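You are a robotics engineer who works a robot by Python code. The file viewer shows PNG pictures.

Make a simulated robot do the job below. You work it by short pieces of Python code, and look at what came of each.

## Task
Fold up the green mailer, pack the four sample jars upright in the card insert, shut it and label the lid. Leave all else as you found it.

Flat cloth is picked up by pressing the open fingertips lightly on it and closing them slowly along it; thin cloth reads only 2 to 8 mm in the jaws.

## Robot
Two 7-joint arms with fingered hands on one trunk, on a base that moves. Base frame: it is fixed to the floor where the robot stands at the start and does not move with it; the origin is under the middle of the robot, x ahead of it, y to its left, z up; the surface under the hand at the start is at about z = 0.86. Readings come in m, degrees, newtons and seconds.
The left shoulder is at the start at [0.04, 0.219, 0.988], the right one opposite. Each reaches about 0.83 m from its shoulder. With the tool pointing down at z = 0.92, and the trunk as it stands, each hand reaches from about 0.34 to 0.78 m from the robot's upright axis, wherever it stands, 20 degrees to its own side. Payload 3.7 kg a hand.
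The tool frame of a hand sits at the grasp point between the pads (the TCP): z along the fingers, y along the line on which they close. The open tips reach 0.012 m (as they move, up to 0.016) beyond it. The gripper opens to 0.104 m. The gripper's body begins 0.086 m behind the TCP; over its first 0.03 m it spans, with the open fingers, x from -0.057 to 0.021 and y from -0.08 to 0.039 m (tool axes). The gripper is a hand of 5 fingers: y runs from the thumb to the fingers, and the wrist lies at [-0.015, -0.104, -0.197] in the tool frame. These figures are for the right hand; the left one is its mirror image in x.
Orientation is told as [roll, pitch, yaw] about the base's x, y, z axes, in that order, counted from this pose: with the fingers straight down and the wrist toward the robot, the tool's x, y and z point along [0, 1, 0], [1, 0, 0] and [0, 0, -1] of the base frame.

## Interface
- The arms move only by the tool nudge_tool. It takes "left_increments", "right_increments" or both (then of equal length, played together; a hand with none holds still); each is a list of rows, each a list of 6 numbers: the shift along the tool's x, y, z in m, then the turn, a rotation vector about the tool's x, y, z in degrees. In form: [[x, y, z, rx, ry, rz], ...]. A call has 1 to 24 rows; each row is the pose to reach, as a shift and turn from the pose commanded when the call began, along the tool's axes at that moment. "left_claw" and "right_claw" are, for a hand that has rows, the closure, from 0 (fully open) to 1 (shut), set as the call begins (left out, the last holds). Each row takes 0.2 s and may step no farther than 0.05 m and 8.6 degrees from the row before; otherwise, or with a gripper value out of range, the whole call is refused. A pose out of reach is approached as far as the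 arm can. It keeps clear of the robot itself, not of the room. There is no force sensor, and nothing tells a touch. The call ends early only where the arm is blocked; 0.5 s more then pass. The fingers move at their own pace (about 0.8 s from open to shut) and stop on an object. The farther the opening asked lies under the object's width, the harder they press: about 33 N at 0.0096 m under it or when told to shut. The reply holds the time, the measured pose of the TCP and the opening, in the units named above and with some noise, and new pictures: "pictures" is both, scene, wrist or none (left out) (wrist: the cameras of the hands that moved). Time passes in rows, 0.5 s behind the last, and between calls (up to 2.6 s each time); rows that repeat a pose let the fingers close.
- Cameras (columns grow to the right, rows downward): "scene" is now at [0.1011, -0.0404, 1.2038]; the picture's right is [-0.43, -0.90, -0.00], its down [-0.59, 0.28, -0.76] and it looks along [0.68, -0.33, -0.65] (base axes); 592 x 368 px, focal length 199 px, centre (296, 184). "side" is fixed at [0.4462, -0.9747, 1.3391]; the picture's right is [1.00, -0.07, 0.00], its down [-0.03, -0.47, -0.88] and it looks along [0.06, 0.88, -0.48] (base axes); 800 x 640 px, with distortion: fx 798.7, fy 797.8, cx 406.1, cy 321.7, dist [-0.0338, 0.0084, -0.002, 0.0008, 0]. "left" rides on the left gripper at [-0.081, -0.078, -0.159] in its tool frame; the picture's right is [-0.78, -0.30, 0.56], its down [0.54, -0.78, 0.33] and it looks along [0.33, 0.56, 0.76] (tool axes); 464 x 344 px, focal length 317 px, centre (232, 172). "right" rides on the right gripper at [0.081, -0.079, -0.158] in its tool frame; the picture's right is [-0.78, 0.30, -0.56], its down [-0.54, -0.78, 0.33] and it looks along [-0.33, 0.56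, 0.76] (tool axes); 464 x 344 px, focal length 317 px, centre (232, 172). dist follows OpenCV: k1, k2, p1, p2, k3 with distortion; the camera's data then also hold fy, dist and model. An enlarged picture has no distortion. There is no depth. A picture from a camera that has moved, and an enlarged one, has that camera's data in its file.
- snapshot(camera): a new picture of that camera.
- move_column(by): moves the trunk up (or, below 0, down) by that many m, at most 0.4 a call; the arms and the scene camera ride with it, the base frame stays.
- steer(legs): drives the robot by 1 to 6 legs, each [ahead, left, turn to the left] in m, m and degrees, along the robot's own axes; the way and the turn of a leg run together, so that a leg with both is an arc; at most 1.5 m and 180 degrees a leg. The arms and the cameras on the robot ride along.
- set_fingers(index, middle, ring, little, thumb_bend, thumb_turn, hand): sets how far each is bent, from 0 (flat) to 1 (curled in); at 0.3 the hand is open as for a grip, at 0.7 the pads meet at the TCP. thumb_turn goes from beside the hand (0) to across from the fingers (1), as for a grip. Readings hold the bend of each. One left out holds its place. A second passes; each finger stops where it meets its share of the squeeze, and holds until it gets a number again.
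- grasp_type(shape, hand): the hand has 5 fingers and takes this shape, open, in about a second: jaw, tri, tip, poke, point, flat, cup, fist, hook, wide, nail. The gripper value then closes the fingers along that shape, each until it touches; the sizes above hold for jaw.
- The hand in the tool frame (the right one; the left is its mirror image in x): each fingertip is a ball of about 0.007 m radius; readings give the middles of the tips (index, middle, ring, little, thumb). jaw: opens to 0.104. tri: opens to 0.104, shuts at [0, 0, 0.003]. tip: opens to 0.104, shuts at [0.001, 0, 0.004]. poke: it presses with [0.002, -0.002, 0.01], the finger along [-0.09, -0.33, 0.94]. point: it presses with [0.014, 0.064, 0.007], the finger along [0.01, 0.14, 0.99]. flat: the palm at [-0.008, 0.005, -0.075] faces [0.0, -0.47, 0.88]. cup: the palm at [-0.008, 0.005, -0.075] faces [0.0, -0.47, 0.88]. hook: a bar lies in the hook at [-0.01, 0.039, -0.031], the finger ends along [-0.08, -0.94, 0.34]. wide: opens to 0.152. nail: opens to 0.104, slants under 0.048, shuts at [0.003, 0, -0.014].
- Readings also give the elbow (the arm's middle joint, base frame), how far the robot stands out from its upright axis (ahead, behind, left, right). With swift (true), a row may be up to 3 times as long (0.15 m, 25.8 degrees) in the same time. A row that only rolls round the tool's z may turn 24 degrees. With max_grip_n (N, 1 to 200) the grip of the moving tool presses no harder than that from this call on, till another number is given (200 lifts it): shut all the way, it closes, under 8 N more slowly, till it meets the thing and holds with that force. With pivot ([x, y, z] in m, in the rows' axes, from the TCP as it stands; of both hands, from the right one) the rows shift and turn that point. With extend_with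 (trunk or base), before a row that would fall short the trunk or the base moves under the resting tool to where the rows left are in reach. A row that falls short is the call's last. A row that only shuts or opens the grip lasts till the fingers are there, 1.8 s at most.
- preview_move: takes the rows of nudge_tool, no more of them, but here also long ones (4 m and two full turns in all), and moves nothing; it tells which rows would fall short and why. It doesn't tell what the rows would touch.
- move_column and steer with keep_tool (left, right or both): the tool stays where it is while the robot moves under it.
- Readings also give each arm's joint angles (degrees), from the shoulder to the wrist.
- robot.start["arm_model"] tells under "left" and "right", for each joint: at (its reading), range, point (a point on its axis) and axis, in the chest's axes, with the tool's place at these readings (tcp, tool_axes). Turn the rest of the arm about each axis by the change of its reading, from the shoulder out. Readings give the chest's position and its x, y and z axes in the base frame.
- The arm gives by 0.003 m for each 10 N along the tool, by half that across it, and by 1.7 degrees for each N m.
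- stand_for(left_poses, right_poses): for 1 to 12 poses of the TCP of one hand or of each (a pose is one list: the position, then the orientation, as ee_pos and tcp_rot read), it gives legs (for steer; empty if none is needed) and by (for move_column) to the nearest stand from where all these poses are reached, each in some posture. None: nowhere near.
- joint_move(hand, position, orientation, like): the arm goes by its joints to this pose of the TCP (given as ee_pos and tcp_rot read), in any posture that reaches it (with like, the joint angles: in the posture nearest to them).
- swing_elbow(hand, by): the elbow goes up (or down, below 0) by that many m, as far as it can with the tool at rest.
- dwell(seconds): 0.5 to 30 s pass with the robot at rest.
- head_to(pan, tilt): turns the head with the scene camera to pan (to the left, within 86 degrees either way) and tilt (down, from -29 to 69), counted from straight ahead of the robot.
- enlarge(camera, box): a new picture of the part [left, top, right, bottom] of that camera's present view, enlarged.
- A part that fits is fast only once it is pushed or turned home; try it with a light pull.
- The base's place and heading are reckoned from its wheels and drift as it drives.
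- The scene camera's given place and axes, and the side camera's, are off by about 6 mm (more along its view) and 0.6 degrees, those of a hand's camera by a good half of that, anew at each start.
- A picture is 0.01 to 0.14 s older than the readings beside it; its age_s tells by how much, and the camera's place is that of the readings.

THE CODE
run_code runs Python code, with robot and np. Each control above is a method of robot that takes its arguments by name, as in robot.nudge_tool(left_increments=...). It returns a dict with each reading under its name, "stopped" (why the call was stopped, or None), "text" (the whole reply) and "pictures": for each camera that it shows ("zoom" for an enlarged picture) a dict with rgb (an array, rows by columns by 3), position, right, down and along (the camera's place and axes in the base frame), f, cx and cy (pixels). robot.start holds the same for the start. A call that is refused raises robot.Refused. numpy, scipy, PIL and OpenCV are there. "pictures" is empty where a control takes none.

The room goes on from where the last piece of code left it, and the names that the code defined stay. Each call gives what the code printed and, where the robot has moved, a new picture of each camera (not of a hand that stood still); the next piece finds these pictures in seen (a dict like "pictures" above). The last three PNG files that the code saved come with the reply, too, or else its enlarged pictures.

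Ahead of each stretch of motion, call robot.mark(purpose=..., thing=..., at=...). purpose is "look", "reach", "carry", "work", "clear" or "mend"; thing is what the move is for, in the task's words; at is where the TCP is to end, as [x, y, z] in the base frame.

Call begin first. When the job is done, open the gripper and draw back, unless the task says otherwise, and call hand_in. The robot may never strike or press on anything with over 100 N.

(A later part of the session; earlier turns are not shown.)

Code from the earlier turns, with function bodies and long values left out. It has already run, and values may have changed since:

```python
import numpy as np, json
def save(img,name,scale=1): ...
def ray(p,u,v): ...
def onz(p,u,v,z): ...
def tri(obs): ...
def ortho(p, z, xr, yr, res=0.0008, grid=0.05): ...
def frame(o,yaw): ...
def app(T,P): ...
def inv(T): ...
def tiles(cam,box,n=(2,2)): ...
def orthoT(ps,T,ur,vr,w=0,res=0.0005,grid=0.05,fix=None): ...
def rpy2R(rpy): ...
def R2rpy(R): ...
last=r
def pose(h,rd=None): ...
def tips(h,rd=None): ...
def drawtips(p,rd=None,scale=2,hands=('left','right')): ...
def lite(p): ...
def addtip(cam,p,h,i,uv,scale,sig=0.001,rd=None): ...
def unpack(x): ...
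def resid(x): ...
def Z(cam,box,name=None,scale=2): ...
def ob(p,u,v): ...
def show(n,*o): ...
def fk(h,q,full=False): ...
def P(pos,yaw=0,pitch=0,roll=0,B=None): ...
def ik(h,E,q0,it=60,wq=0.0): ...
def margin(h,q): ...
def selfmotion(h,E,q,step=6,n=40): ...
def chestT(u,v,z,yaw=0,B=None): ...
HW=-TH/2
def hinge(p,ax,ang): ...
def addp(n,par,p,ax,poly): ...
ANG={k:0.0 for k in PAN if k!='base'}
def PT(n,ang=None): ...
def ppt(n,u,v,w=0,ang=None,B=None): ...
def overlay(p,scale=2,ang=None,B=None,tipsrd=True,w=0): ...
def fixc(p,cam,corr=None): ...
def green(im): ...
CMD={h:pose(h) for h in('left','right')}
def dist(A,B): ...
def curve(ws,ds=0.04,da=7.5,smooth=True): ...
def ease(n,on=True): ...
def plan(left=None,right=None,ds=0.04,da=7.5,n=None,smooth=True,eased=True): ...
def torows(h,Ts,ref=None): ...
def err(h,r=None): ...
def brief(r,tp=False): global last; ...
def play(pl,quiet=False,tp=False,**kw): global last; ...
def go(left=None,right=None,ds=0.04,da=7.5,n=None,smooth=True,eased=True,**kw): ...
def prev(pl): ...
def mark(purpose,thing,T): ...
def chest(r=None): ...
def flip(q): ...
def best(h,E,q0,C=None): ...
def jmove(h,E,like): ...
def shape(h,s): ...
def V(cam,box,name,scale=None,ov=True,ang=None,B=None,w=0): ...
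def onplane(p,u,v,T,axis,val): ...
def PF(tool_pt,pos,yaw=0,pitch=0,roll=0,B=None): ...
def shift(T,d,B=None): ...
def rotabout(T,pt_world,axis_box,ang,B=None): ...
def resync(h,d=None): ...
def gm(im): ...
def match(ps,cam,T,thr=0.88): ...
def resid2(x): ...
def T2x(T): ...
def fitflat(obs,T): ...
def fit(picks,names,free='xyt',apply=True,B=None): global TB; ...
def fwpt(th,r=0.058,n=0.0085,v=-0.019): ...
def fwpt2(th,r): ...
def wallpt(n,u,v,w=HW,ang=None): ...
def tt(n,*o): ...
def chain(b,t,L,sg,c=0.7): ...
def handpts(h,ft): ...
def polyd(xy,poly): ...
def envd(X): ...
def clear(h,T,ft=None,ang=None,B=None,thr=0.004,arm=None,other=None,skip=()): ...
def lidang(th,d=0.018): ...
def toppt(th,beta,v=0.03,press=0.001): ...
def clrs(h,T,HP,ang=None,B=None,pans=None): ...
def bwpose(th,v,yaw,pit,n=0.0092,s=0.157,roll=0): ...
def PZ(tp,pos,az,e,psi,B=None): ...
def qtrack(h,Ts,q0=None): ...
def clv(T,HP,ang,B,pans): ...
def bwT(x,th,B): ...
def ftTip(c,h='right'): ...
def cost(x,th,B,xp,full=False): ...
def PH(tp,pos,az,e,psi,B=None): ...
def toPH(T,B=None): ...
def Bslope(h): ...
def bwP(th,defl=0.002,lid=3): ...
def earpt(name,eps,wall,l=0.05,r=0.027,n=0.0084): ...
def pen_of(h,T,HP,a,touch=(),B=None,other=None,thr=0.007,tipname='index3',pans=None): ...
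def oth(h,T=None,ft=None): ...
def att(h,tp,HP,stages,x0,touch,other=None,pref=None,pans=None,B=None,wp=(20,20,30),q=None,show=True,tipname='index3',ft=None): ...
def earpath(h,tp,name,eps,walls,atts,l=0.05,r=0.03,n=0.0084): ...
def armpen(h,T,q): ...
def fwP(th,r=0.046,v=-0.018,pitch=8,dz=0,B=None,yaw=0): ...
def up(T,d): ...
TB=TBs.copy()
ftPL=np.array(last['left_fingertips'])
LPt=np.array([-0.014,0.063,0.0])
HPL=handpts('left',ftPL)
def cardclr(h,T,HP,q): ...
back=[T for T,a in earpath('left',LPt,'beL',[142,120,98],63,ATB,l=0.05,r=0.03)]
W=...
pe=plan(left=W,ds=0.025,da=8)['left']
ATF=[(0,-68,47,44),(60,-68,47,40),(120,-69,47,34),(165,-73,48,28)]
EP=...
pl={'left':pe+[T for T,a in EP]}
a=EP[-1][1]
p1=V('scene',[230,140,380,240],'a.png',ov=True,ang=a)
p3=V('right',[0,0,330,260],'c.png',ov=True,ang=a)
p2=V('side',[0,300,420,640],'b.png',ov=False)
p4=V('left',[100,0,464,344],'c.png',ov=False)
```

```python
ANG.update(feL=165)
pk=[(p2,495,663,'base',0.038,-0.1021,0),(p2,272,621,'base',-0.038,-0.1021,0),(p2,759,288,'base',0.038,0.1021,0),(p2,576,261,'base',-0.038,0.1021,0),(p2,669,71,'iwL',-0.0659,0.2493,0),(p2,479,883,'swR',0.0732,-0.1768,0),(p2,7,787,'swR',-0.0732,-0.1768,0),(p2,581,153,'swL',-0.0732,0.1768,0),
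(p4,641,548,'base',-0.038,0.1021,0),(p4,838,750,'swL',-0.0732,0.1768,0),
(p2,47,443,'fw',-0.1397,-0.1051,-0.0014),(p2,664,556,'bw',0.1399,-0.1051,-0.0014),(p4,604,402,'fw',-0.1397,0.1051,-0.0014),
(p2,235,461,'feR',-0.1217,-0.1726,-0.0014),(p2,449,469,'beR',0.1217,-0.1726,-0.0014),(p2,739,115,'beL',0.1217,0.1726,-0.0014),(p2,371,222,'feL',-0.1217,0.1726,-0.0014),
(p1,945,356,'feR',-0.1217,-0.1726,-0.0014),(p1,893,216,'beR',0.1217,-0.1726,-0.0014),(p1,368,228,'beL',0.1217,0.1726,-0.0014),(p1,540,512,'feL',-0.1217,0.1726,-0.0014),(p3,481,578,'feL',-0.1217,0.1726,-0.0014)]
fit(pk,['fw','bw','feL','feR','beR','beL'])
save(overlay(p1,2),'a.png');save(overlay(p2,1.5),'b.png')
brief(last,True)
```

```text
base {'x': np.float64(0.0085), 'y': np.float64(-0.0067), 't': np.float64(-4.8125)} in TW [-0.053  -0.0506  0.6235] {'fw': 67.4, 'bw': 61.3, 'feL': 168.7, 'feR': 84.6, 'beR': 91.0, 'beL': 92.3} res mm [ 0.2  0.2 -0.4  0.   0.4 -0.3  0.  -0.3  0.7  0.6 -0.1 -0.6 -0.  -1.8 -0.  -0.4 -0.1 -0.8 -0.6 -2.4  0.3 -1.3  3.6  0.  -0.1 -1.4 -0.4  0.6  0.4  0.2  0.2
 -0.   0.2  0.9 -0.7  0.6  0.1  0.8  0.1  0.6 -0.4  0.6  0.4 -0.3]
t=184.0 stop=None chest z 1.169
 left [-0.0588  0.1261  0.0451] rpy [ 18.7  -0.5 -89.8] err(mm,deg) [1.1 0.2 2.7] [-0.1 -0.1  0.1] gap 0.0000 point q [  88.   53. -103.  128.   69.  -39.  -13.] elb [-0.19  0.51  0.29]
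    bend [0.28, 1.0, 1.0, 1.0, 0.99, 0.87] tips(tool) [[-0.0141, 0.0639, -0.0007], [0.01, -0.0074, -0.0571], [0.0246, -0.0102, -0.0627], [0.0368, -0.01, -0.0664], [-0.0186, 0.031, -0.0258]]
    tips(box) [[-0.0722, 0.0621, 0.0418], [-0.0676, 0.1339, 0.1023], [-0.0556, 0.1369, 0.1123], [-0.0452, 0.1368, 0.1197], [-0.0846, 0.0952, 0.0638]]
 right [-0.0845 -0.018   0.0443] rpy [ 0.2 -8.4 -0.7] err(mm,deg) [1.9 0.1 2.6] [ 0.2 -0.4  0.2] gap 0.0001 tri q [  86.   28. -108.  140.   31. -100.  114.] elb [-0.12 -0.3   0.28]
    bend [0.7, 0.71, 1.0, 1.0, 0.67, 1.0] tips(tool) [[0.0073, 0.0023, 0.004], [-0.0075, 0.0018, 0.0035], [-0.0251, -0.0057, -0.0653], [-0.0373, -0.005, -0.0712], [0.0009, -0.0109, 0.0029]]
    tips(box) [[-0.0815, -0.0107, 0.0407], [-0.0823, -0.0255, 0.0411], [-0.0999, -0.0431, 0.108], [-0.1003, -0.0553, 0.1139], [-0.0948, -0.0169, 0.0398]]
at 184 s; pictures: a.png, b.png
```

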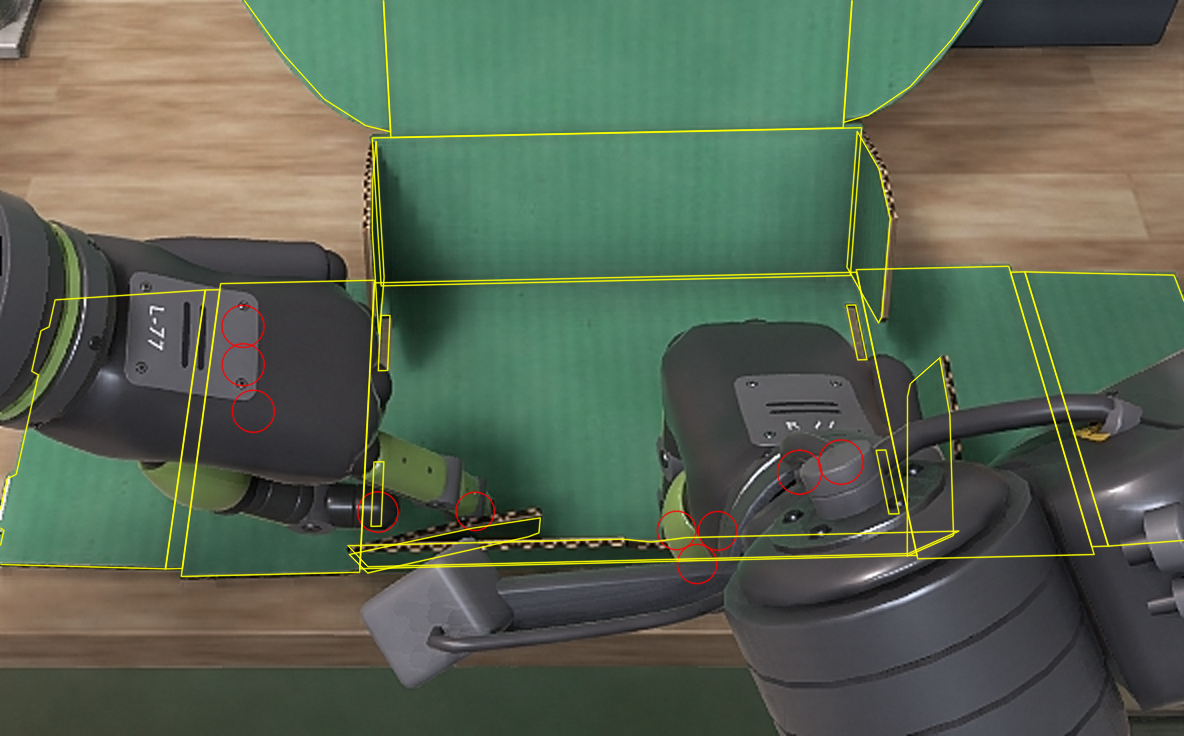

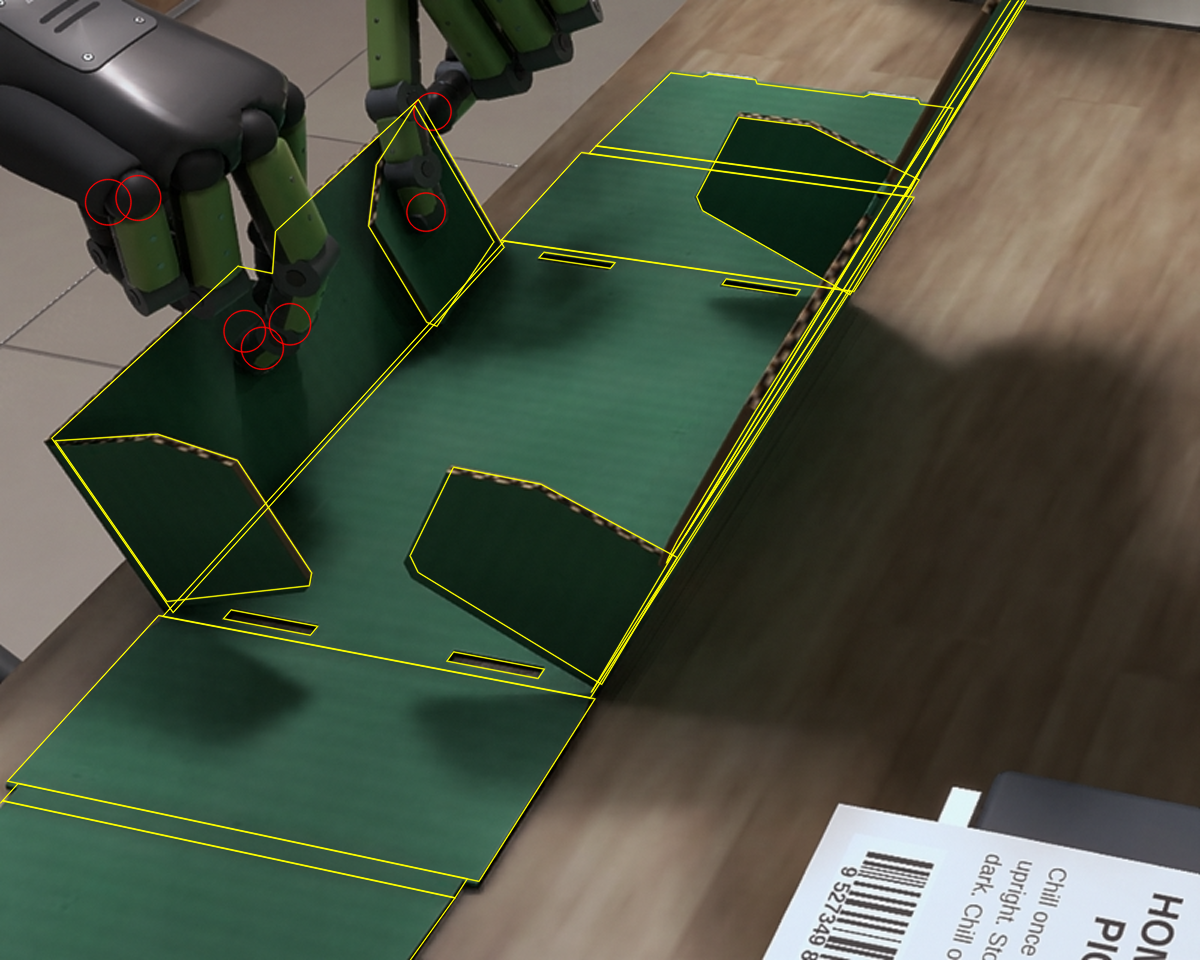

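```python
from scipy.optimize import fsolve
def law(M,tp=0.):   # loading branch: moment (in degrees of stiffness) -> angle, tp = set so far
    e=max(0,M-8);tm=38+tp/0.636
    return tp+e if tp+e<=tm else (M-32.2)/0.364
def sidecfg(F,rho,tp=(0,0,0)):
    st=iw=sw=0
    for _ in range(60):
        g=np.cos(np.radians(sw+st+iw))
        iw+=0.5*(law(F*rho-1*g,tp[2])-iw);st+=0.5*(law(F*(rho+0.0065*np.cos(np.radians(iw)))-1*g,tp[1])-st)
        sw+=0.5*(law(F*(rho+0.0065*np.cos(np.radians(iw))+0.0687*np.cos(np.radians(st+iw)))-4*np.cos(np.radians(sw)),tp[0])-sw)
    return sw,st,iw
for F in (150,200,250,300,350,400,450,500,550,600,650,700,750): print(F,np.round(sidecfg(F,0.056),1))
def sidept(S,cfg,rho,u,n=0.0084):
    sv=1 if S=='L' else -1;a={'sw'+S:cfg[0],'st'+S:cfg[1],'iw'+S:cfg[2]}
    return app(PT('iw'+S,a),[u,sv*(0.1833+rho),HW-n]),a
LT=np.array([-0.001,-0.030,-0.0153])
ftN=np.array([[-0.003,0.030,-0.0145],[0.009,-0.003,-0.057],[0.025,-0.005,-0.063],[0.0375,-0.007,-0.068],LT]);HPN=handpts('left',ftN)
ANG.update(feL=93)
back=[T for T,a in earpath('left',LPt,'feL',[145,122,100],67.5,ATF,l=0.048,r=0.035)]
HK=PF(LT,[-0.04,0.278,0.075],-76,33)
W=back+[PH(LPt,[-0.035,0.135,0.07],-74,42,22),PF(LT,[-0.04,0.255,0.085],-76,24,-3),HK]
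pl=plan(left=W,ds=0.028,da=8)
for T,(q,e) in zip(pl['left'],qtrack('left',pl['left'])): print(np.round(app(inv(TB)@T,LPt),3),np.round(q),cardclr('left',T,HPL,q),clear('left',T,ftPL,arm=q,thr=0.004,other=('right',pose('right'),None)))
prev(pl)
```

```text
150 [7.7 0.4 0. ]
200 [14.3  3.6  2.3]
250 [20.7  6.8  5.2]
300 [26.7 10.   8.1]
350 [32.4 13.3 11.1]
400 [37.4 16.5 14. ]
450 [49.  19.9 17.1]
500 [59.7 23.3 20.2]
550 [68.  26.6 23.3]
600 [73.7 29.7 26.2]
650 [76.8 32.8 29.2]
700 [77.1 35.9 32. ]
750 [70.9 40.2 34.8]
[-0.062  0.065  0.041] [  89.   52. -104.  125.   74.  -38.  -20.] 152 feL:middle1-1,middle2+0,thumb3-7
[-0.046  0.081  0.047] [  91.   54. -104.  122.   82.  -36.  -32.] 137 feL:index2+4,thumb3+1
[-0.04   0.107  0.051] [  91.   58. -104.  122.   87.  -36.  -41.] 124 feL:index2-1,index3-4
[-0.037  0.128  0.064] [  90.   63. -103.  119.  102.  -36.  -52.] 103 
[-0.034  0.14   0.077] [  88.   66. -100.  116.  114.  -37.  -59.] 91 
[-0.034  0.147  0.091] [ 85.  68. -98. 114. 124. -38. -63.] 82 
[-0.034  0.154  0.102] [ 83.  70. -96. 112. 133. -39. -67.] 75 
[-0.031  0.165  0.11 ] [ 79.  72. -93. 110. 142. -40. -72.] 66 
[-0.032  0.182  0.113] [ 72.  75. -90. 108. 152. -40. -85.] 56 
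[-0.032  0.191  0.113] [ 69.  76. -88. 107. 158. -41. -92.] 51 
10 rows; every row is in reach
left fingertips at the last pose, as now bent (base frame): [[0.313, -0.16, 0.977], [0.343, -0.072, 0.986], [0.359, -0.067, 0.99], [0.371, -0.065, 0.993], [0.312, -0.118, 0.981]]
at 184 s; pictures: scene, side
```

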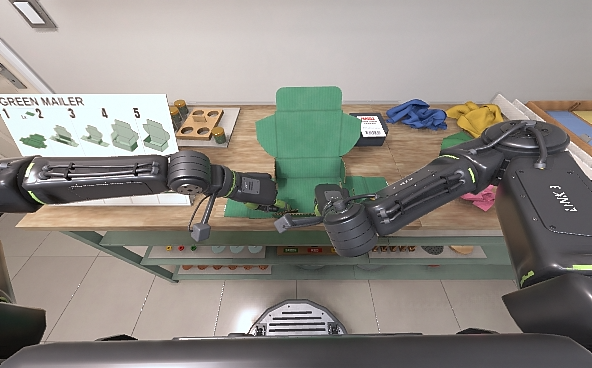

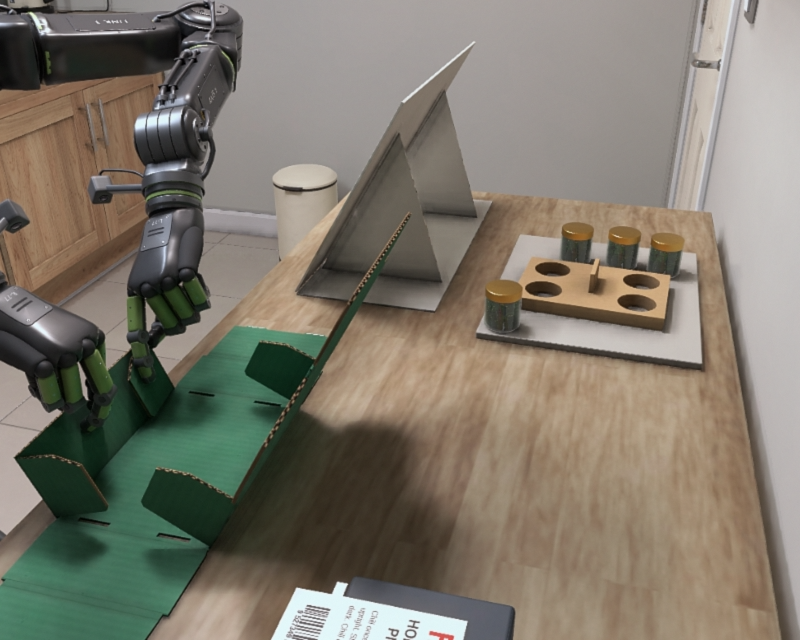

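```python
HK=PF(LT,[-0.04,0.28,0.07],-76,26)
W=back+[PH(LPt,[-0.035,0.135,0.07],-74,42,22),PF(LT,[-0.04,0.255,0.08],-76,20,-3),HK]
mark('reach','green mailer',HK)
r=go(left=W,ds=0.028,da=8,quiet=True)
r=robot.grasp_type(shape='nail',hand='left')
brief(r,True)
def boxlift(h,B=None): return (TB if B is None else B)@hinge([0.0717,0,-0.0028],(0,1,0),np.degrees(np.arcsin(h/0.1434)))
Gp=CMD['right'].copy();relp=inv(TB)@shift(pose('right'),[0,0,0])
def liftpose(h):
    T=boxlift(h)@relp;T[:3,:3]=(TB@hinge([0,0,0],(0,1,0),0.6*np.degrees(np.arcsin(h/0.1434)))@relp)[:3,:3];return shift(T,[-0.001,0,0])
pl=plan(right=[liftpose(0.012),liftpose(0.025),liftpose(0.037)],ds=0.012);pl['left']=[CMD['left']]*len(pl['right'])
mark('work','green mailer',pl['right'][-1])
r=play(pl,left_claw=0.56,tp=True)
p2=V('side',[0,250,420,620],'b.png',ov=True,B=boxlift(0.037))
p3=V('left',[100,0,464,344],'c.png',ov=True,B=boxlift(0.037))
```

```text
t=187.4 stop=None chest z 1.173
 left [-0.0278  0.2479  0.0705] rpy [  0.  -25.9 -75.9] err(mm,deg) [3.1 0.3 1.1] [0.1 0.  0.1] gap 0.0985 nail q [ 71.  75. -88. 108. 145. -41. -80.] elb [-0.3   0.57  0.28]
    bend [0.3, 0.94, 0.96, 0.97, 0.34, 0.97] tips(tool) [[0.0005, 0.0591, 0.0018], [0.0087, -0.0044, -0.0479], [0.0254, -0.008, -0.0569], [0.0362, -0.0094, -0.0627], [-0.0008, -0.0578, 0.0032]]
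    tips(box) [[-0.0142, 0.1957, 0.0947], [-0.0254, 0.2742, 0.1117], [-0.0109, 0.2852, 0.1182], [-0.0014, 0.2915, 0.1228], [-0.0409, 0.2968, 0.0424]]
 right [-0.0842 -0.0179  0.0445] rpy [ 0.2 -8.4 -0.7] err(mm,deg) [2.2 0.1 2.8] [ 0.2 -0.4  0.2] gap 0.0001 tri q [  85.   28. -108.  140.   30. -100.  114.] elb [-0.12 -0.31  0.28]
    bend [0.7, 0.71, 1.0, 1.0, 0.67, 1.0] tips(tool) [[0.009, 0.0021, 0.0038], [-0.0075, 0.0018, 0.0035], [-0.0251, -0.0057, -0.0653], [-0.0373, -0.005, -0.0712], [0.0009, -0.0109, 0.0029]]
    tips(box) [[-0.0814, -0.0089, 0.0411], [-0.082, -0.0254, 0.0413], [-0.0997, -0.043, 0.1082], [-0.1, -0.0552, 0.1141], [-0.0945, -0.0169, 0.04]]
t=189.8 stop=None chest z 1.171
 left [-0.0275  0.2478  0.0704] rpy [ -0.1 -25.9 -75.9] err(mm,deg) [3.4 0.2 1. ] [0.1 0.1 0. ] gap 0.0452 nail q [ 73.  75. -90. 108. 146. -41. -81.] elb [-0.3   0.57  0.28]
    bend [0.61, 0.93, 0.95, 0.96, 0.4, 1.0] tips(tool) [[-0.001, 0.0303, -0.0141], [0.0089, -0.0052, -0.0472], [0.0253, -0.0072, -0.0548], [0.0355, -0.0083, -0.0617], [-0.0011, -0.0305, -0.0152]]
    tips(box) [[-0.0233, 0.2271, 0.0963], [-0.025, 0.2745, 0.1106], [-0.0103, 0.2834, 0.1165], [-0.0013, 0.2898, 0.1222], [-0.0368, 0.2806, 0.0707]]
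 right [-0.0662 -0.0183  0.0849] rpy [ 0.3  0.5 -0.8] err(mm,deg) [ 1.5 -0.4  1.8] [ 0.2 -0.1 -0.1] gap 0.0001 tri q [ 92.  32. -98. 134.  51. -92. 104.] elb [-0.13 -0.32  0.32]
    bend [0.7, 0.71, 1.0, 1.0, 0.67, 1.0] tips(tool) [[0.0089, 0.0008, 0.0041], [-0.0092, 0.002, 0.0024], [-0.0251, -0.0057, -0.0653], [-0.0373, -0.005, -0.0712], [-0.0004, -0.0105, 0.0028]]
    tips(box) [[-0.0653, -0.0093, 0.0808], [-0.0643, -0.0275, 0.0824], [-0.0717, -0.0436, 0.1501], [-0.0711, -0.0559, 0.1559], [-0.0767, -0.0185, 0.0822]]
at 190 s; pictures: scene, right, left, side, b.png, c.png
```

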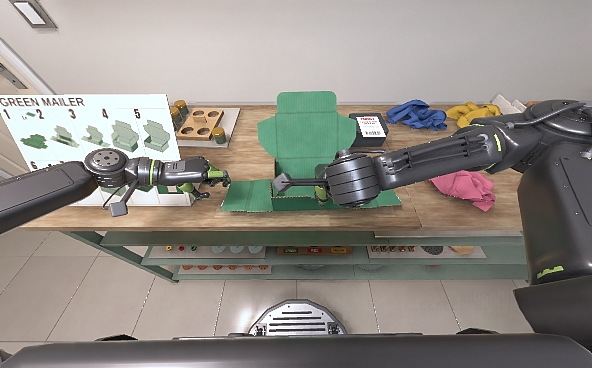

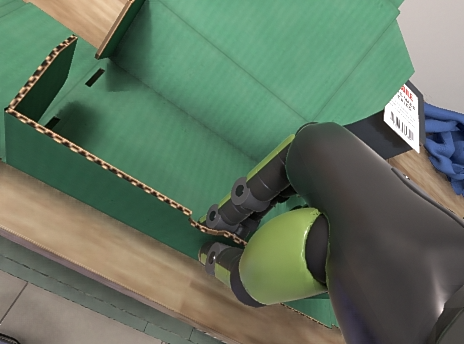

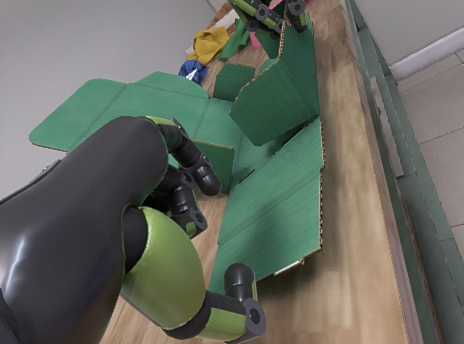

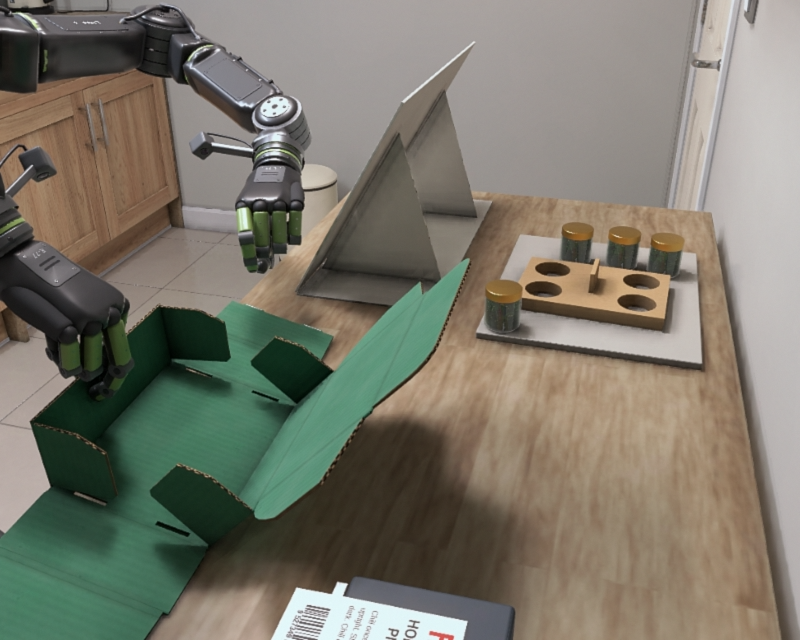

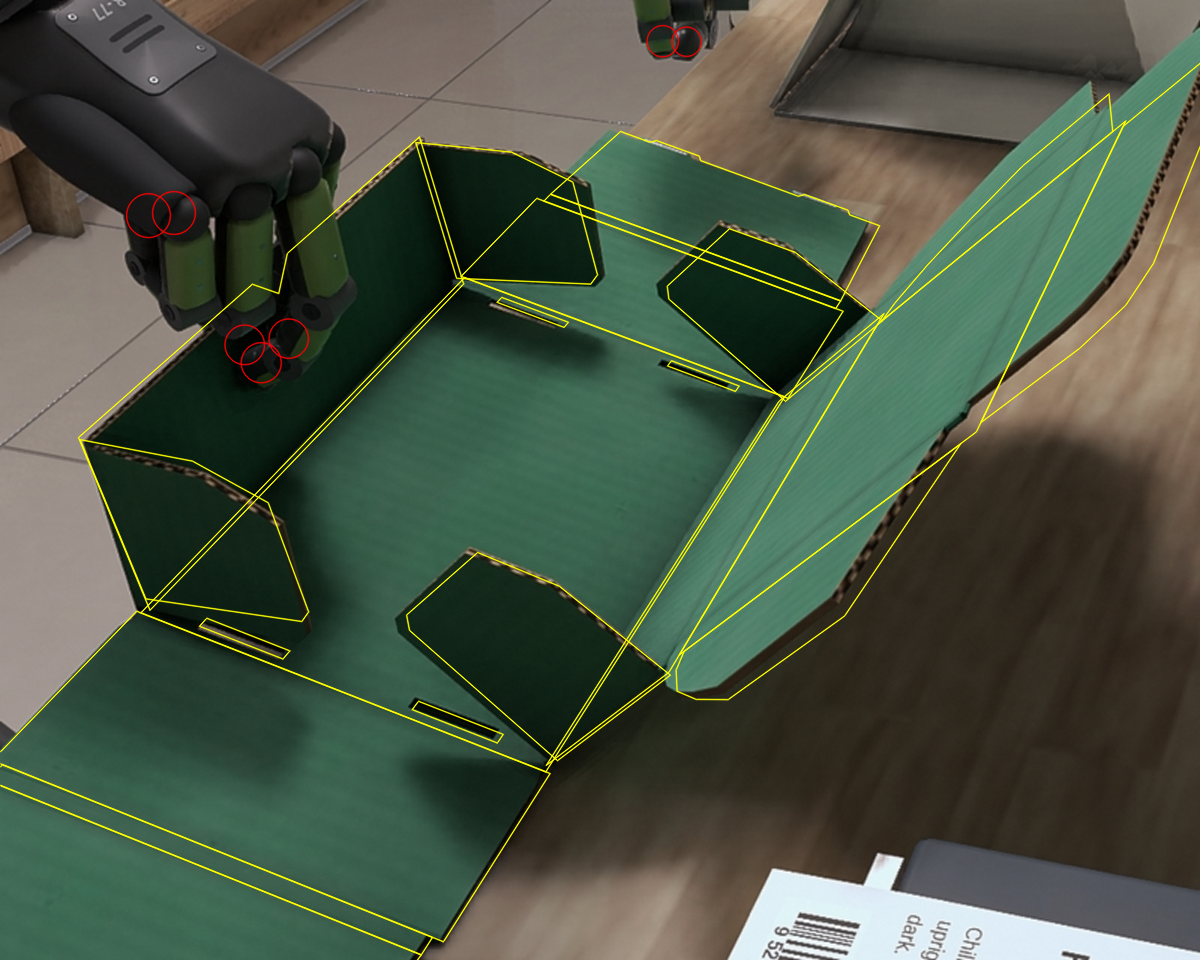

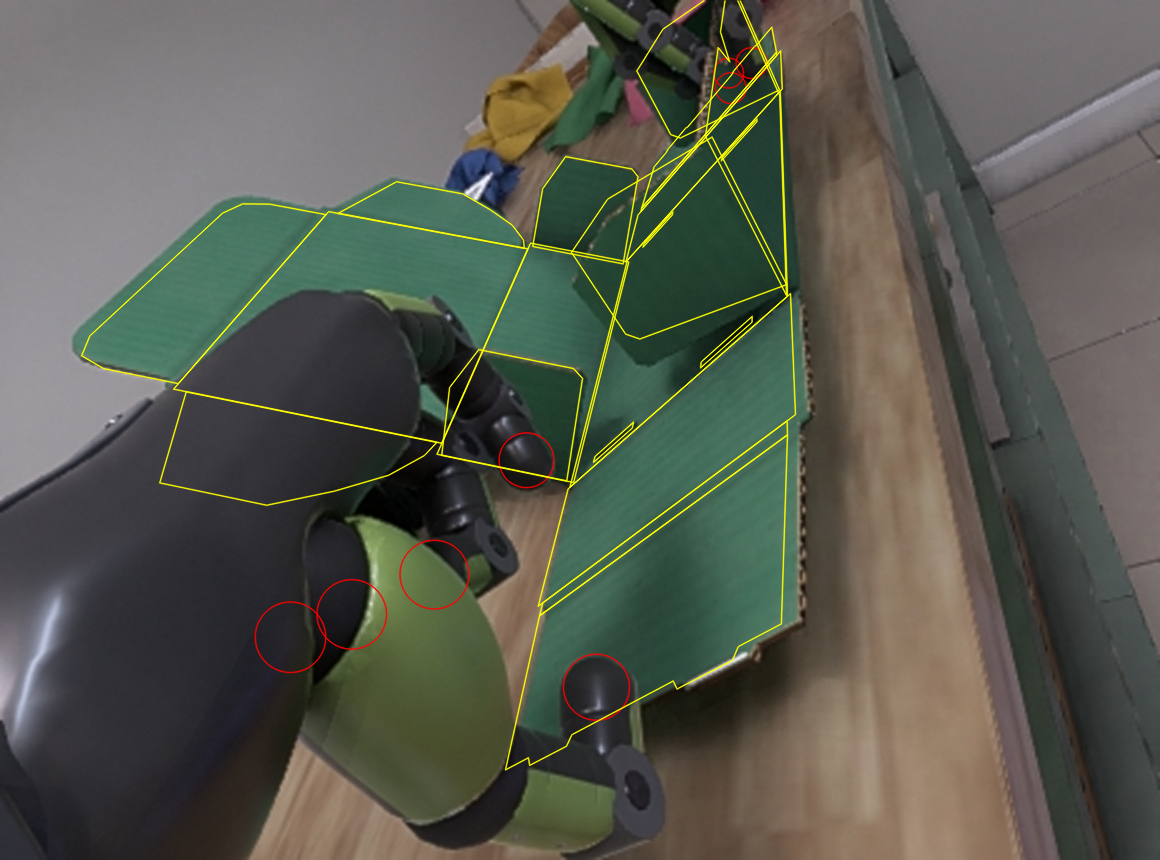

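```python
pk=[(p2,453,719,'base',0.038,-0.1021,0),(p2,243,639,'base',-0.038,-0.1021,0),(p2,692,373,'base',0.038,0.1021,0),(p2,612,130,'iwL',-0.0659,0.2493,0),(p2,867,225,'iwL',0.0659,0.2493,0),(p2,440,939,'swR',0.0732,-0.1768,0),(p3,800,622,'iwL',-0.0659,0.2493,0),(p3,810,414,'swL',-0.0732,0.1768,0),(p2,83,441,'fw',-0.1397,-0.1051,-0.0014),(p2,420,138,'fw',-0.1397,0.1051,-0.0014),(p2,1091,83,'lfL',0.2523,0.1561,0)]
TL,aL=fit(pk,['fw','bw'],free='xyzrpt',apply=False,B=boxlift(0.037))
bc=app(inv(TB),app(TL,[0.0717,0,-0.0028]));yw=T2x(inv(TB)@TL)[2];print(np.round(bc,4),yw)
TBo=TB.copy();TB=TB@frame([bc[0]-0.0717,bc[1],0],0)@frame([0.0717,0,0],yw)@frame([-0.0717,0,0],0)
for u in (-0.0659,-0.038,0): print(np.round(app(inv(TB),ppt('iwL',u,0.2525,-0.0028,aL,TL)),4))
ftN=np.array(last['left_fingertips']);LT=ftN[4].copy();HPN=handpts('left',ftN)
resync('left',err('left')[0]*0.7)
W=[PF(LT,[-0.038,0.274,0.03],-77,26),PF(LT,[-0.038,0.266,0.0135],-77,26),PF(LT,[-0.038,0.2405,0.0125],-77,26)]
pe=plan(left=W,ds=0.018)['left']
for T,(q,e) in zip(pe,qtrack('left',pe)): print(np.round(app(inv(TB)@T,LT),3),np.round(q),cardclr('left',T,HPN,q),clear('left',T,ftN,ang=aL,B=TL,arm=q,thr=0.008))
prev({'left':pe})
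```

```text
base {'x': np.float64(-0.0029), 'y': np.float64(0.0014), 'z': np.float64(-0.0023), 'r': np.float64(0.0715), 'p': np.float64(-0.038), 't': np.float64(0.4191)} in TW [-0.0533 -0.0492  1.0571] {'fw': 71.9, 'bw': 62.7} res mm [ 0.2  0.2 -0.8 -0.4  1.2  0.7 -0.4  0.2  1.4 -0.9  0.1  0.1  0.3  0.2  0.2 -0.6  0.2 -0.2 -0.2 -0.1 -0.3  0.3]
[ 0.0683  0.0019 -0.0042] 0.4336875042212824
[-0.0611  0.2525  0.032 ]
[-0.0341  0.2525  0.0248]
[0.0026 0.2525 0.015 ]
[-0.034  0.279  0.063] [ 72.  75. -90. 108. 146. -40. -82.] 48 
[-0.037  0.278  0.048] [ 70.  74. -91. 107. 147. -39. -84.] 44 
[-0.038  0.275  0.033] [ 68.  73. -91. 106. 148. -38. -87.] 40 
[-0.038  0.27   0.017] [ 66.  72. -91. 105. 148. -36. -89.] 36 table:thumb2+8
[-0.038  0.26   0.013] [ 66.  71. -92. 106. 148. -35. -89.] 39 table:thumb2+4,thumb3+5; iwL:index3+6,thumb3+6
[-0.038  0.247  0.013] [ 66.  69. -93. 107. 146. -33. -87.] 41 table:thumb2+3,thumb3+4; iwL:index3+6,thumb3+5
[-0.038  0.241  0.012] [ 67.  69. -93. 107. 146. -32. -86.] 43 table:thumb2+3,thumb3+4; stL:index3+6; iwL:index3+6,thumb3+5
7 rows; every row is in reach
left fingertips at the last pose, as now bent (base frame): [[0.311, -0.162, 0.901], [0.325, -0.118, 0.916], [0.341, -0.113, 0.922], [0.353, -0.11, 0.928], [0.316, -0.107, 0.875]]
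at 190 s; pictures: scene, side
```

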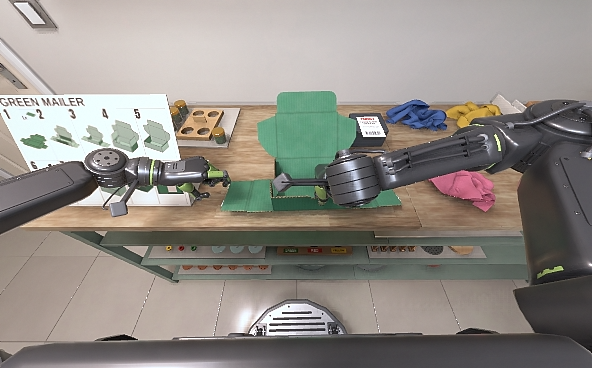

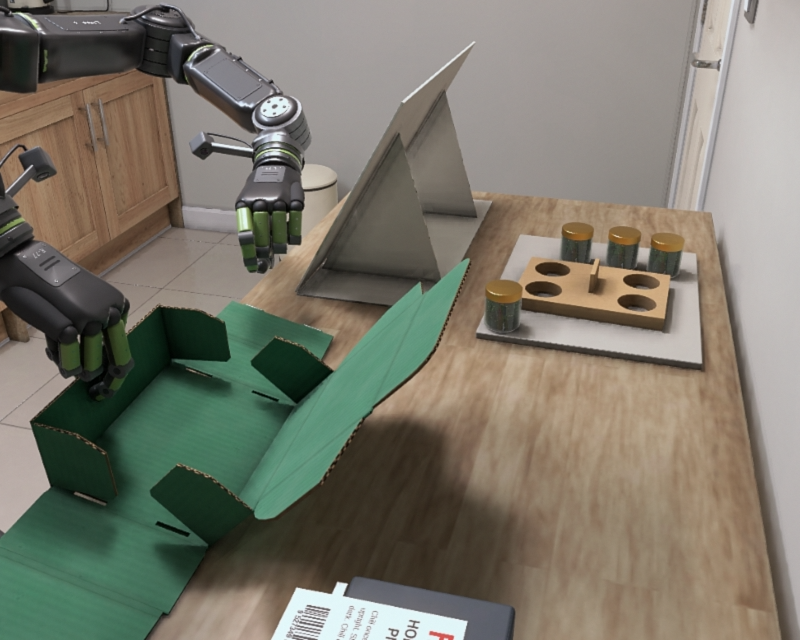

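```python
relp=inv(TL)@pose('right');eR=err('right')[0]/1000
def liftpose(h):
    T=boxlift(h)@relp;T[:3,:3]=(TB@hinge([0,0,0],(0,1,0),0.6*np.degrees(np.arcsin(h/0.1434))+5)@relp)[:3,:3];return shift(T,-eR)
G0=liftpose(0.0);G3=shift(G0,[0.004,0,-0.0065])
print(np.round(app(inv(TB),G3[:3,3]),4),np.round(R2rpy((inv(TB)@G3)[:3,:3]),1))
pr=plan(right=[liftpose(0.02),liftpose(0.004),shift(G0,[0.001,0,-0.003]),G3],ds=0.011)['right']
pl={'left':pe+[pe[-1]]*len(pr),'right':[CMD['right']]*len(pe)+pr}
mark('reach','green mailer',pe[-1])
r=play(pl,tp=True)
ANG.update(fw=76,bw=62.5)
a={'swL':9}
p2=V('side',[0,250,420,620],'b.png',ov=True,ang=a)
p3=V('left',[100,0,464,344],'c.png',ov=True,ang=a)
```

```text
[-0.0788 -0.0186  0.0404] [ 0.3 -9.4 -1.2]
t=193.3 stop=None chest z 1.170
 left [-0.0311  0.2083  0.012 ] rpy [ -0.2 -26.  -76.9] err(mm,deg) [-1.8  0.7 -0.2] [-0.   0.2  0.1] gap 0.0454 nail q [ 67.  69. -93. 107. 146. -32. -87.] elb [-0.27  0.56  0.25]
    bend [0.61, 0.93, 0.95, 0.96, 0.4, 1.0] tips(tool) [[-0.001, 0.0303, -0.0141], [0.0089, -0.0052, -0.0472], [0.0253, -0.0072, -0.0548], [0.0355, -0.0083, -0.0617], [-0.0011, -0.0305, -0.0152]]
    tips(box) [[-0.0272, 0.1876, 0.038], [-0.028, 0.235, 0.0521], [-0.0132, 0.2437, 0.058], [-0.0042, 0.25, 0.0637], [-0.0399, 0.2412, 0.0123]]
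 right [-0.0801 -0.0177  0.0452] rpy [ 0.6 -9.7 -1.1] err(mm,deg) [-1.3  0.9  4.8] [ 0.3 -0.3  0.2] gap 0.0001 tri q [  85.   28. -108.  140.   29. -100.  114.] elb [-0.12 -0.3   0.27]
    bend [0.7, 0.71, 1.0, 1.0, 0.67, 1.0] tips(tool) [[0.0094, 0.0026, 0.0043], [-0.0101, 0.0023, 0.0033], [-0.0251, -0.0057, -0.0653], [-0.0373, -0.005, -0.0712], [-0.0017, -0.0098, 0.0016]]
    tips(box) [[-0.0767, -0.0083, 0.0415], [-0.0775, -0.0278, 0.0422], [-0.0972, -0.0432, 0.1083], [-0.0977, -0.0554, 0.1141], [-0.0896, -0.0192, 0.0419]]
at 193 s; pictures: scene, right, left, side, b.png, c.png
```

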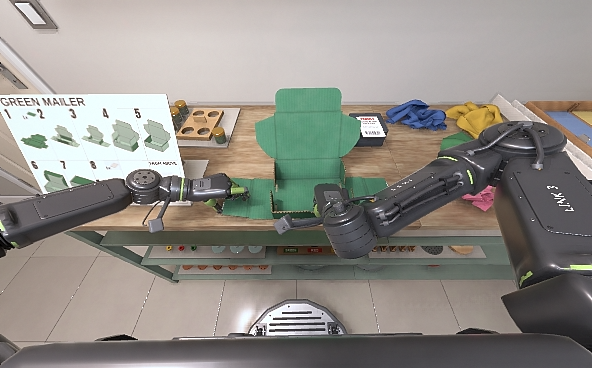

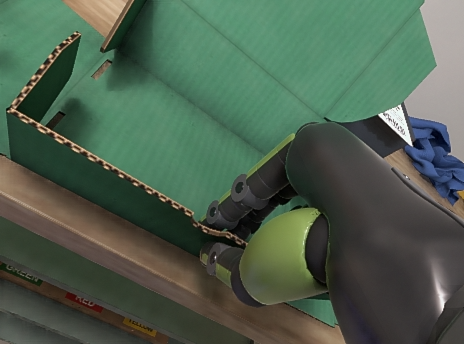

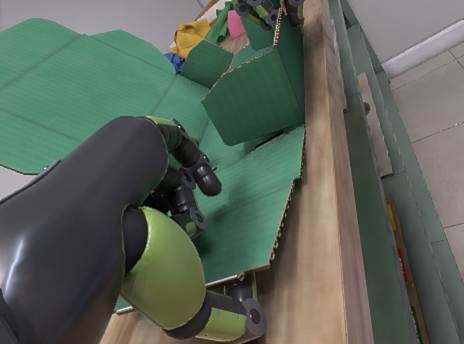

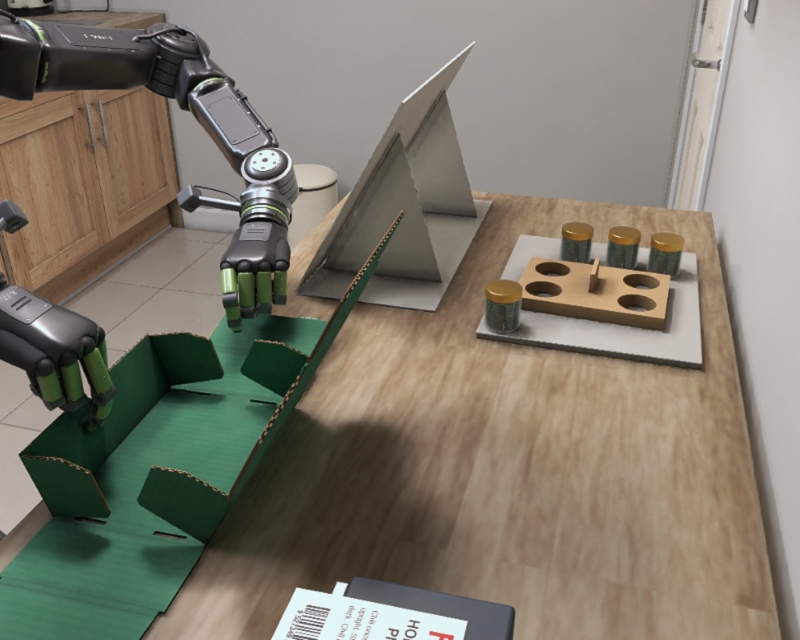

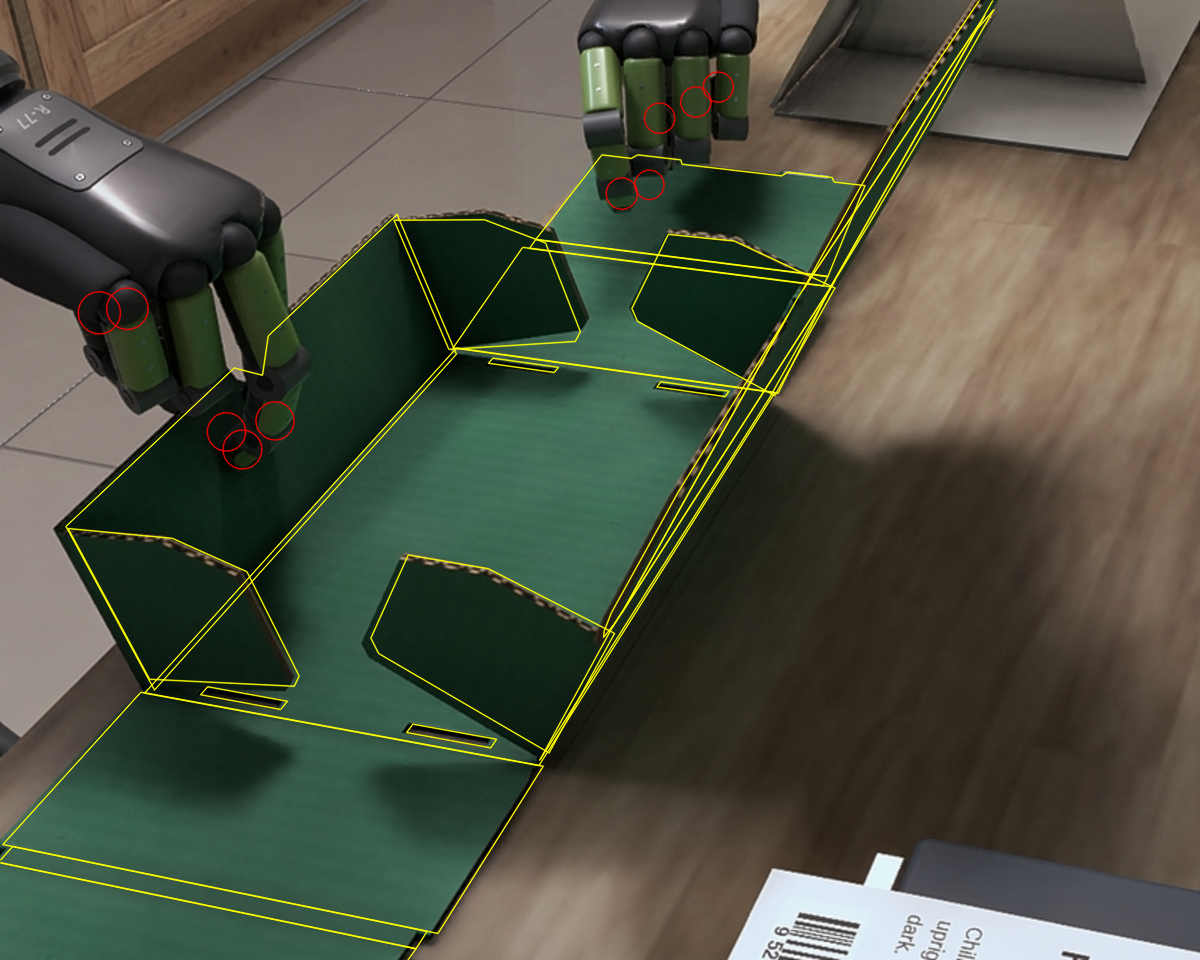

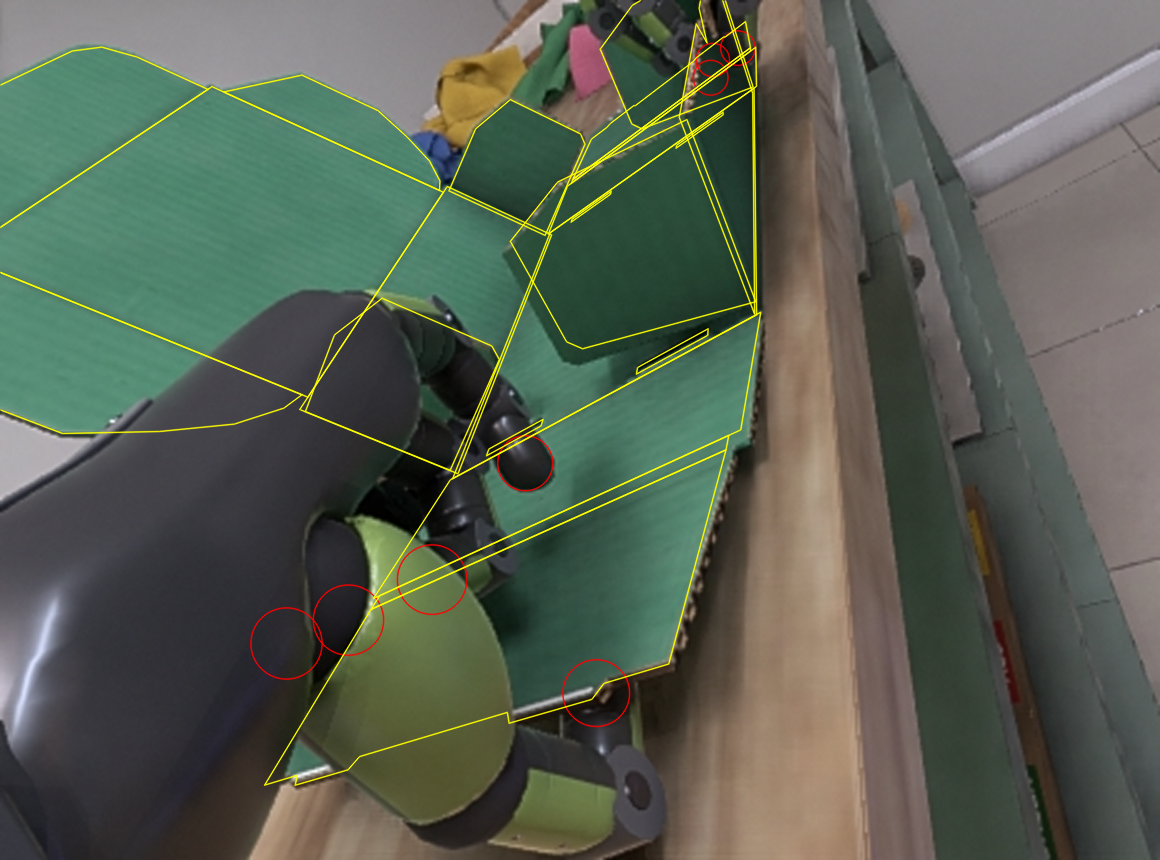

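```python
TB=TB@frame([-0.0012,0,0],0)
ANG.update(fw=74,bw=63)
seq=[(165,0.058,26),(215,0.057,26),(275,0.056,25),(335,0.055,24),(395,0.054,22),(445,0.053,20),(485,0.052,18),(520,0.051,17),(560,0.050,16),(610,0.050,15),(660,0.050,14)]
SP=[]
for F,rho,pit in seq:
    cfg=sidecfg(F,rho);pos,a=sidept('L',cfg,rho,-0.036);SP.append((PF(LT,pos,-77,pit),a))
pl={'left':[T for T,a in SP]}
for (T,a),(q,e) in zip(SP,qtrack('left',pl['left'])): print(np.round(list(a.values())),np.round(app(inv(TB)@T,LT),3),np.round(q),clear('left',T,ftN,ang=a,arm=q,thr=0.005,other=('right',pose('right'),None)),'|R',clear('right',pose('right'),None,ang=a,thr=0.01,skip=('fw','base')))
prev(pl)
```

```text
[10.  2.  1.] [-0.036  0.241  0.016] [ 68.  68. -93. 107. 146. -32. -86.] iwL:thumb3-1 |R 
[16.  5.  3.] [-0.036  0.235  0.036] [ 71.  69. -94. 109. 144. -32. -81.] iwL:thumb3-1 |R 
[24.  8.  7.] [-0.036  0.225  0.058] [ 76.  69. -96. 112. 139. -31. -73.] iwL:thumb3-1 |R 
[30. 12. 10.] [-0.036  0.212  0.076] [ 81.  67. -98. 114. 135. -31. -65.] iwL:thumb3-1 |R 
[37. 15. 13.] [-0.036  0.198  0.09 ] [  87.   65. -101.  115.  129.  -30.  -56.] iwL:thumb3-1 |R 
[46. 18. 15.] [-0.036  0.176  0.105] [  93.   61. -105.  117.  123.  -28.  -45.] iwL:thumb3-1 |R 
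[55. 20. 17.] [-0.036  0.154  0.114] [  98.   57. -108.  117.  118.  -27.  -36.] iwL:thumb3-1 |R 
[63. 22. 19.] [-0.036  0.137  0.118] [ 100.   53. -110.  117.  114.  -25.  -30.] iwL:thumb3-1 |R 
[70. 24. 20.] [-0.036  0.119  0.119] [ 103.   49. -112.  117.  111.  -24.  -24.] iwL:thumb3-1 |R 
[77. 27. 23.] [-0.036  0.098  0.117] [ 105.   44. -115.  116.  107.  -21.  -17.] iwL:thumb3-1 |R 
[82. 30. 26.] [-0.036  0.084  0.113] [ 106.   40. -117.  115.  105.  -20.  -12.] iwL:thumb3-1 |R 
11 rows; every row is in reach
left fingertips at the last pose, as now bent (base frame): [[0.265, -0.316, 0.989], [0.278, -0.276, 1.013], [0.294, -0.272, 1.02], [0.305, -0.27, 1.027], [0.269, -0.257, 0.976]]
at 193 s; pictures: scene, side
```

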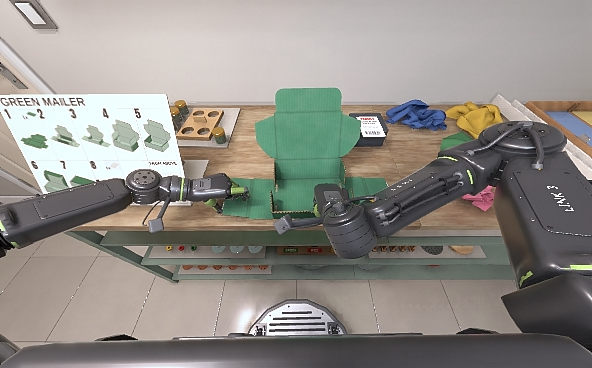

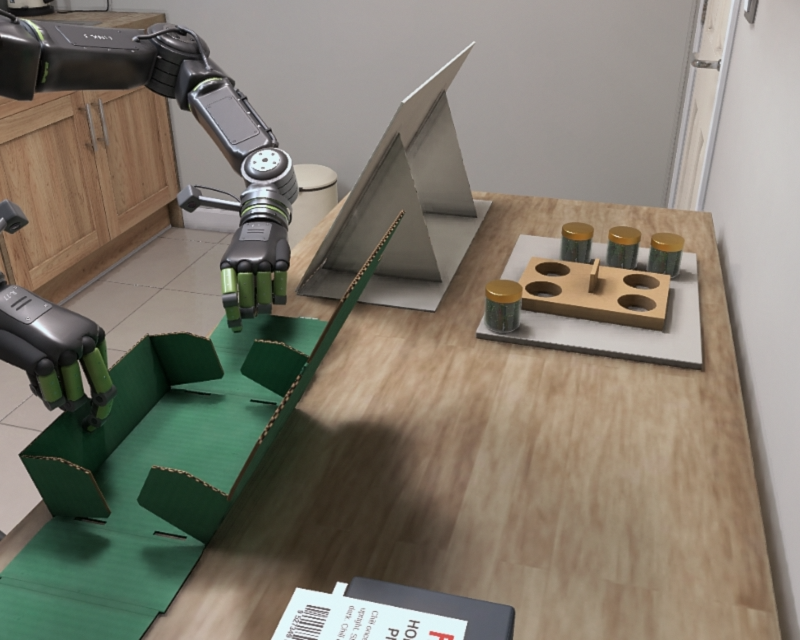

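```python
pl={'left':[T for T,a in SP[:10]]}
mark('work','green mailer',pl['left'][-1])
r=play(pl,tp=True)
a=SP[9][1]
p1=V('scene',[230,140,380,240],'a.png',ov=True,ang=a)
p3=V('right',[0,0,260,260],'c.png',ov=True,ang=a)
p2=V('side',[0,220,420,560],'b.png',ov=True,ang=a)
```

```text
t=195.8 stop=None chest z 1.173
 left [-0.0274  0.0657  0.1101] rpy [ -0.2 -15.  -76.9] err(mm,deg) [ 0.  -0.4 -0. ] [-0.   0.2  0.1] gap 0.0457 nail q [ 105.   44. -116.  116.  108.  -20.  -18.] elb [-0.16  0.47  0.37]
    bend [0.61, 0.93, 0.95, 0.96, 0.39, 1.0] tips(tool) [[-0.001, 0.0303, -0.0141], [0.0089, -0.0052, -0.0472], [0.0253, -0.0072, -0.0548], [0.0355, -0.0083, -0.0617], [-0.0016, -0.0309, -0.0152]]
    tips(box) [[-0.0225, 0.0406, 0.1316], [-0.0225, 0.0846, 0.1543], [-0.0074, 0.0921, 0.1611], [0.0019, 0.0972, 0.1674], [-0.0366, 0.0983, 0.1168]]
 right [-0.0773 -0.0182  0.0444] rpy [ 0.7 -9.6 -1.2] err(mm,deg) [0.3 0.4 4. ] [ 0.4 -0.2  0.1] gap 0.0001 tri q [  85.   28. -109.  140.   29. -100.  115.] elb [-0.12 -0.3   0.28]
    bend [0.71, 0.72, 1.0, 1.0, 0.67, 1.0] tips(tool) [[0.0097, 0.0014, 0.004], [-0.0111, 0.0018, 0.0023], [-0.0251, -0.0057, -0.0653], [-0.0373, -0.005, -0.0712], [0.0009, -0.0109, 0.0028]]
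    tips(box) [[-0.0751, -0.0085, 0.0408], [-0.0754, -0.0294, 0.0423], [-0.0943, -0.0438, 0.1075], [-0.0948, -0.0561, 0.1133], [-0.0876, -0.0171, 0.0398]]
at 196 s; pictures: scene, left, side, a.png, c.png, b.png
```

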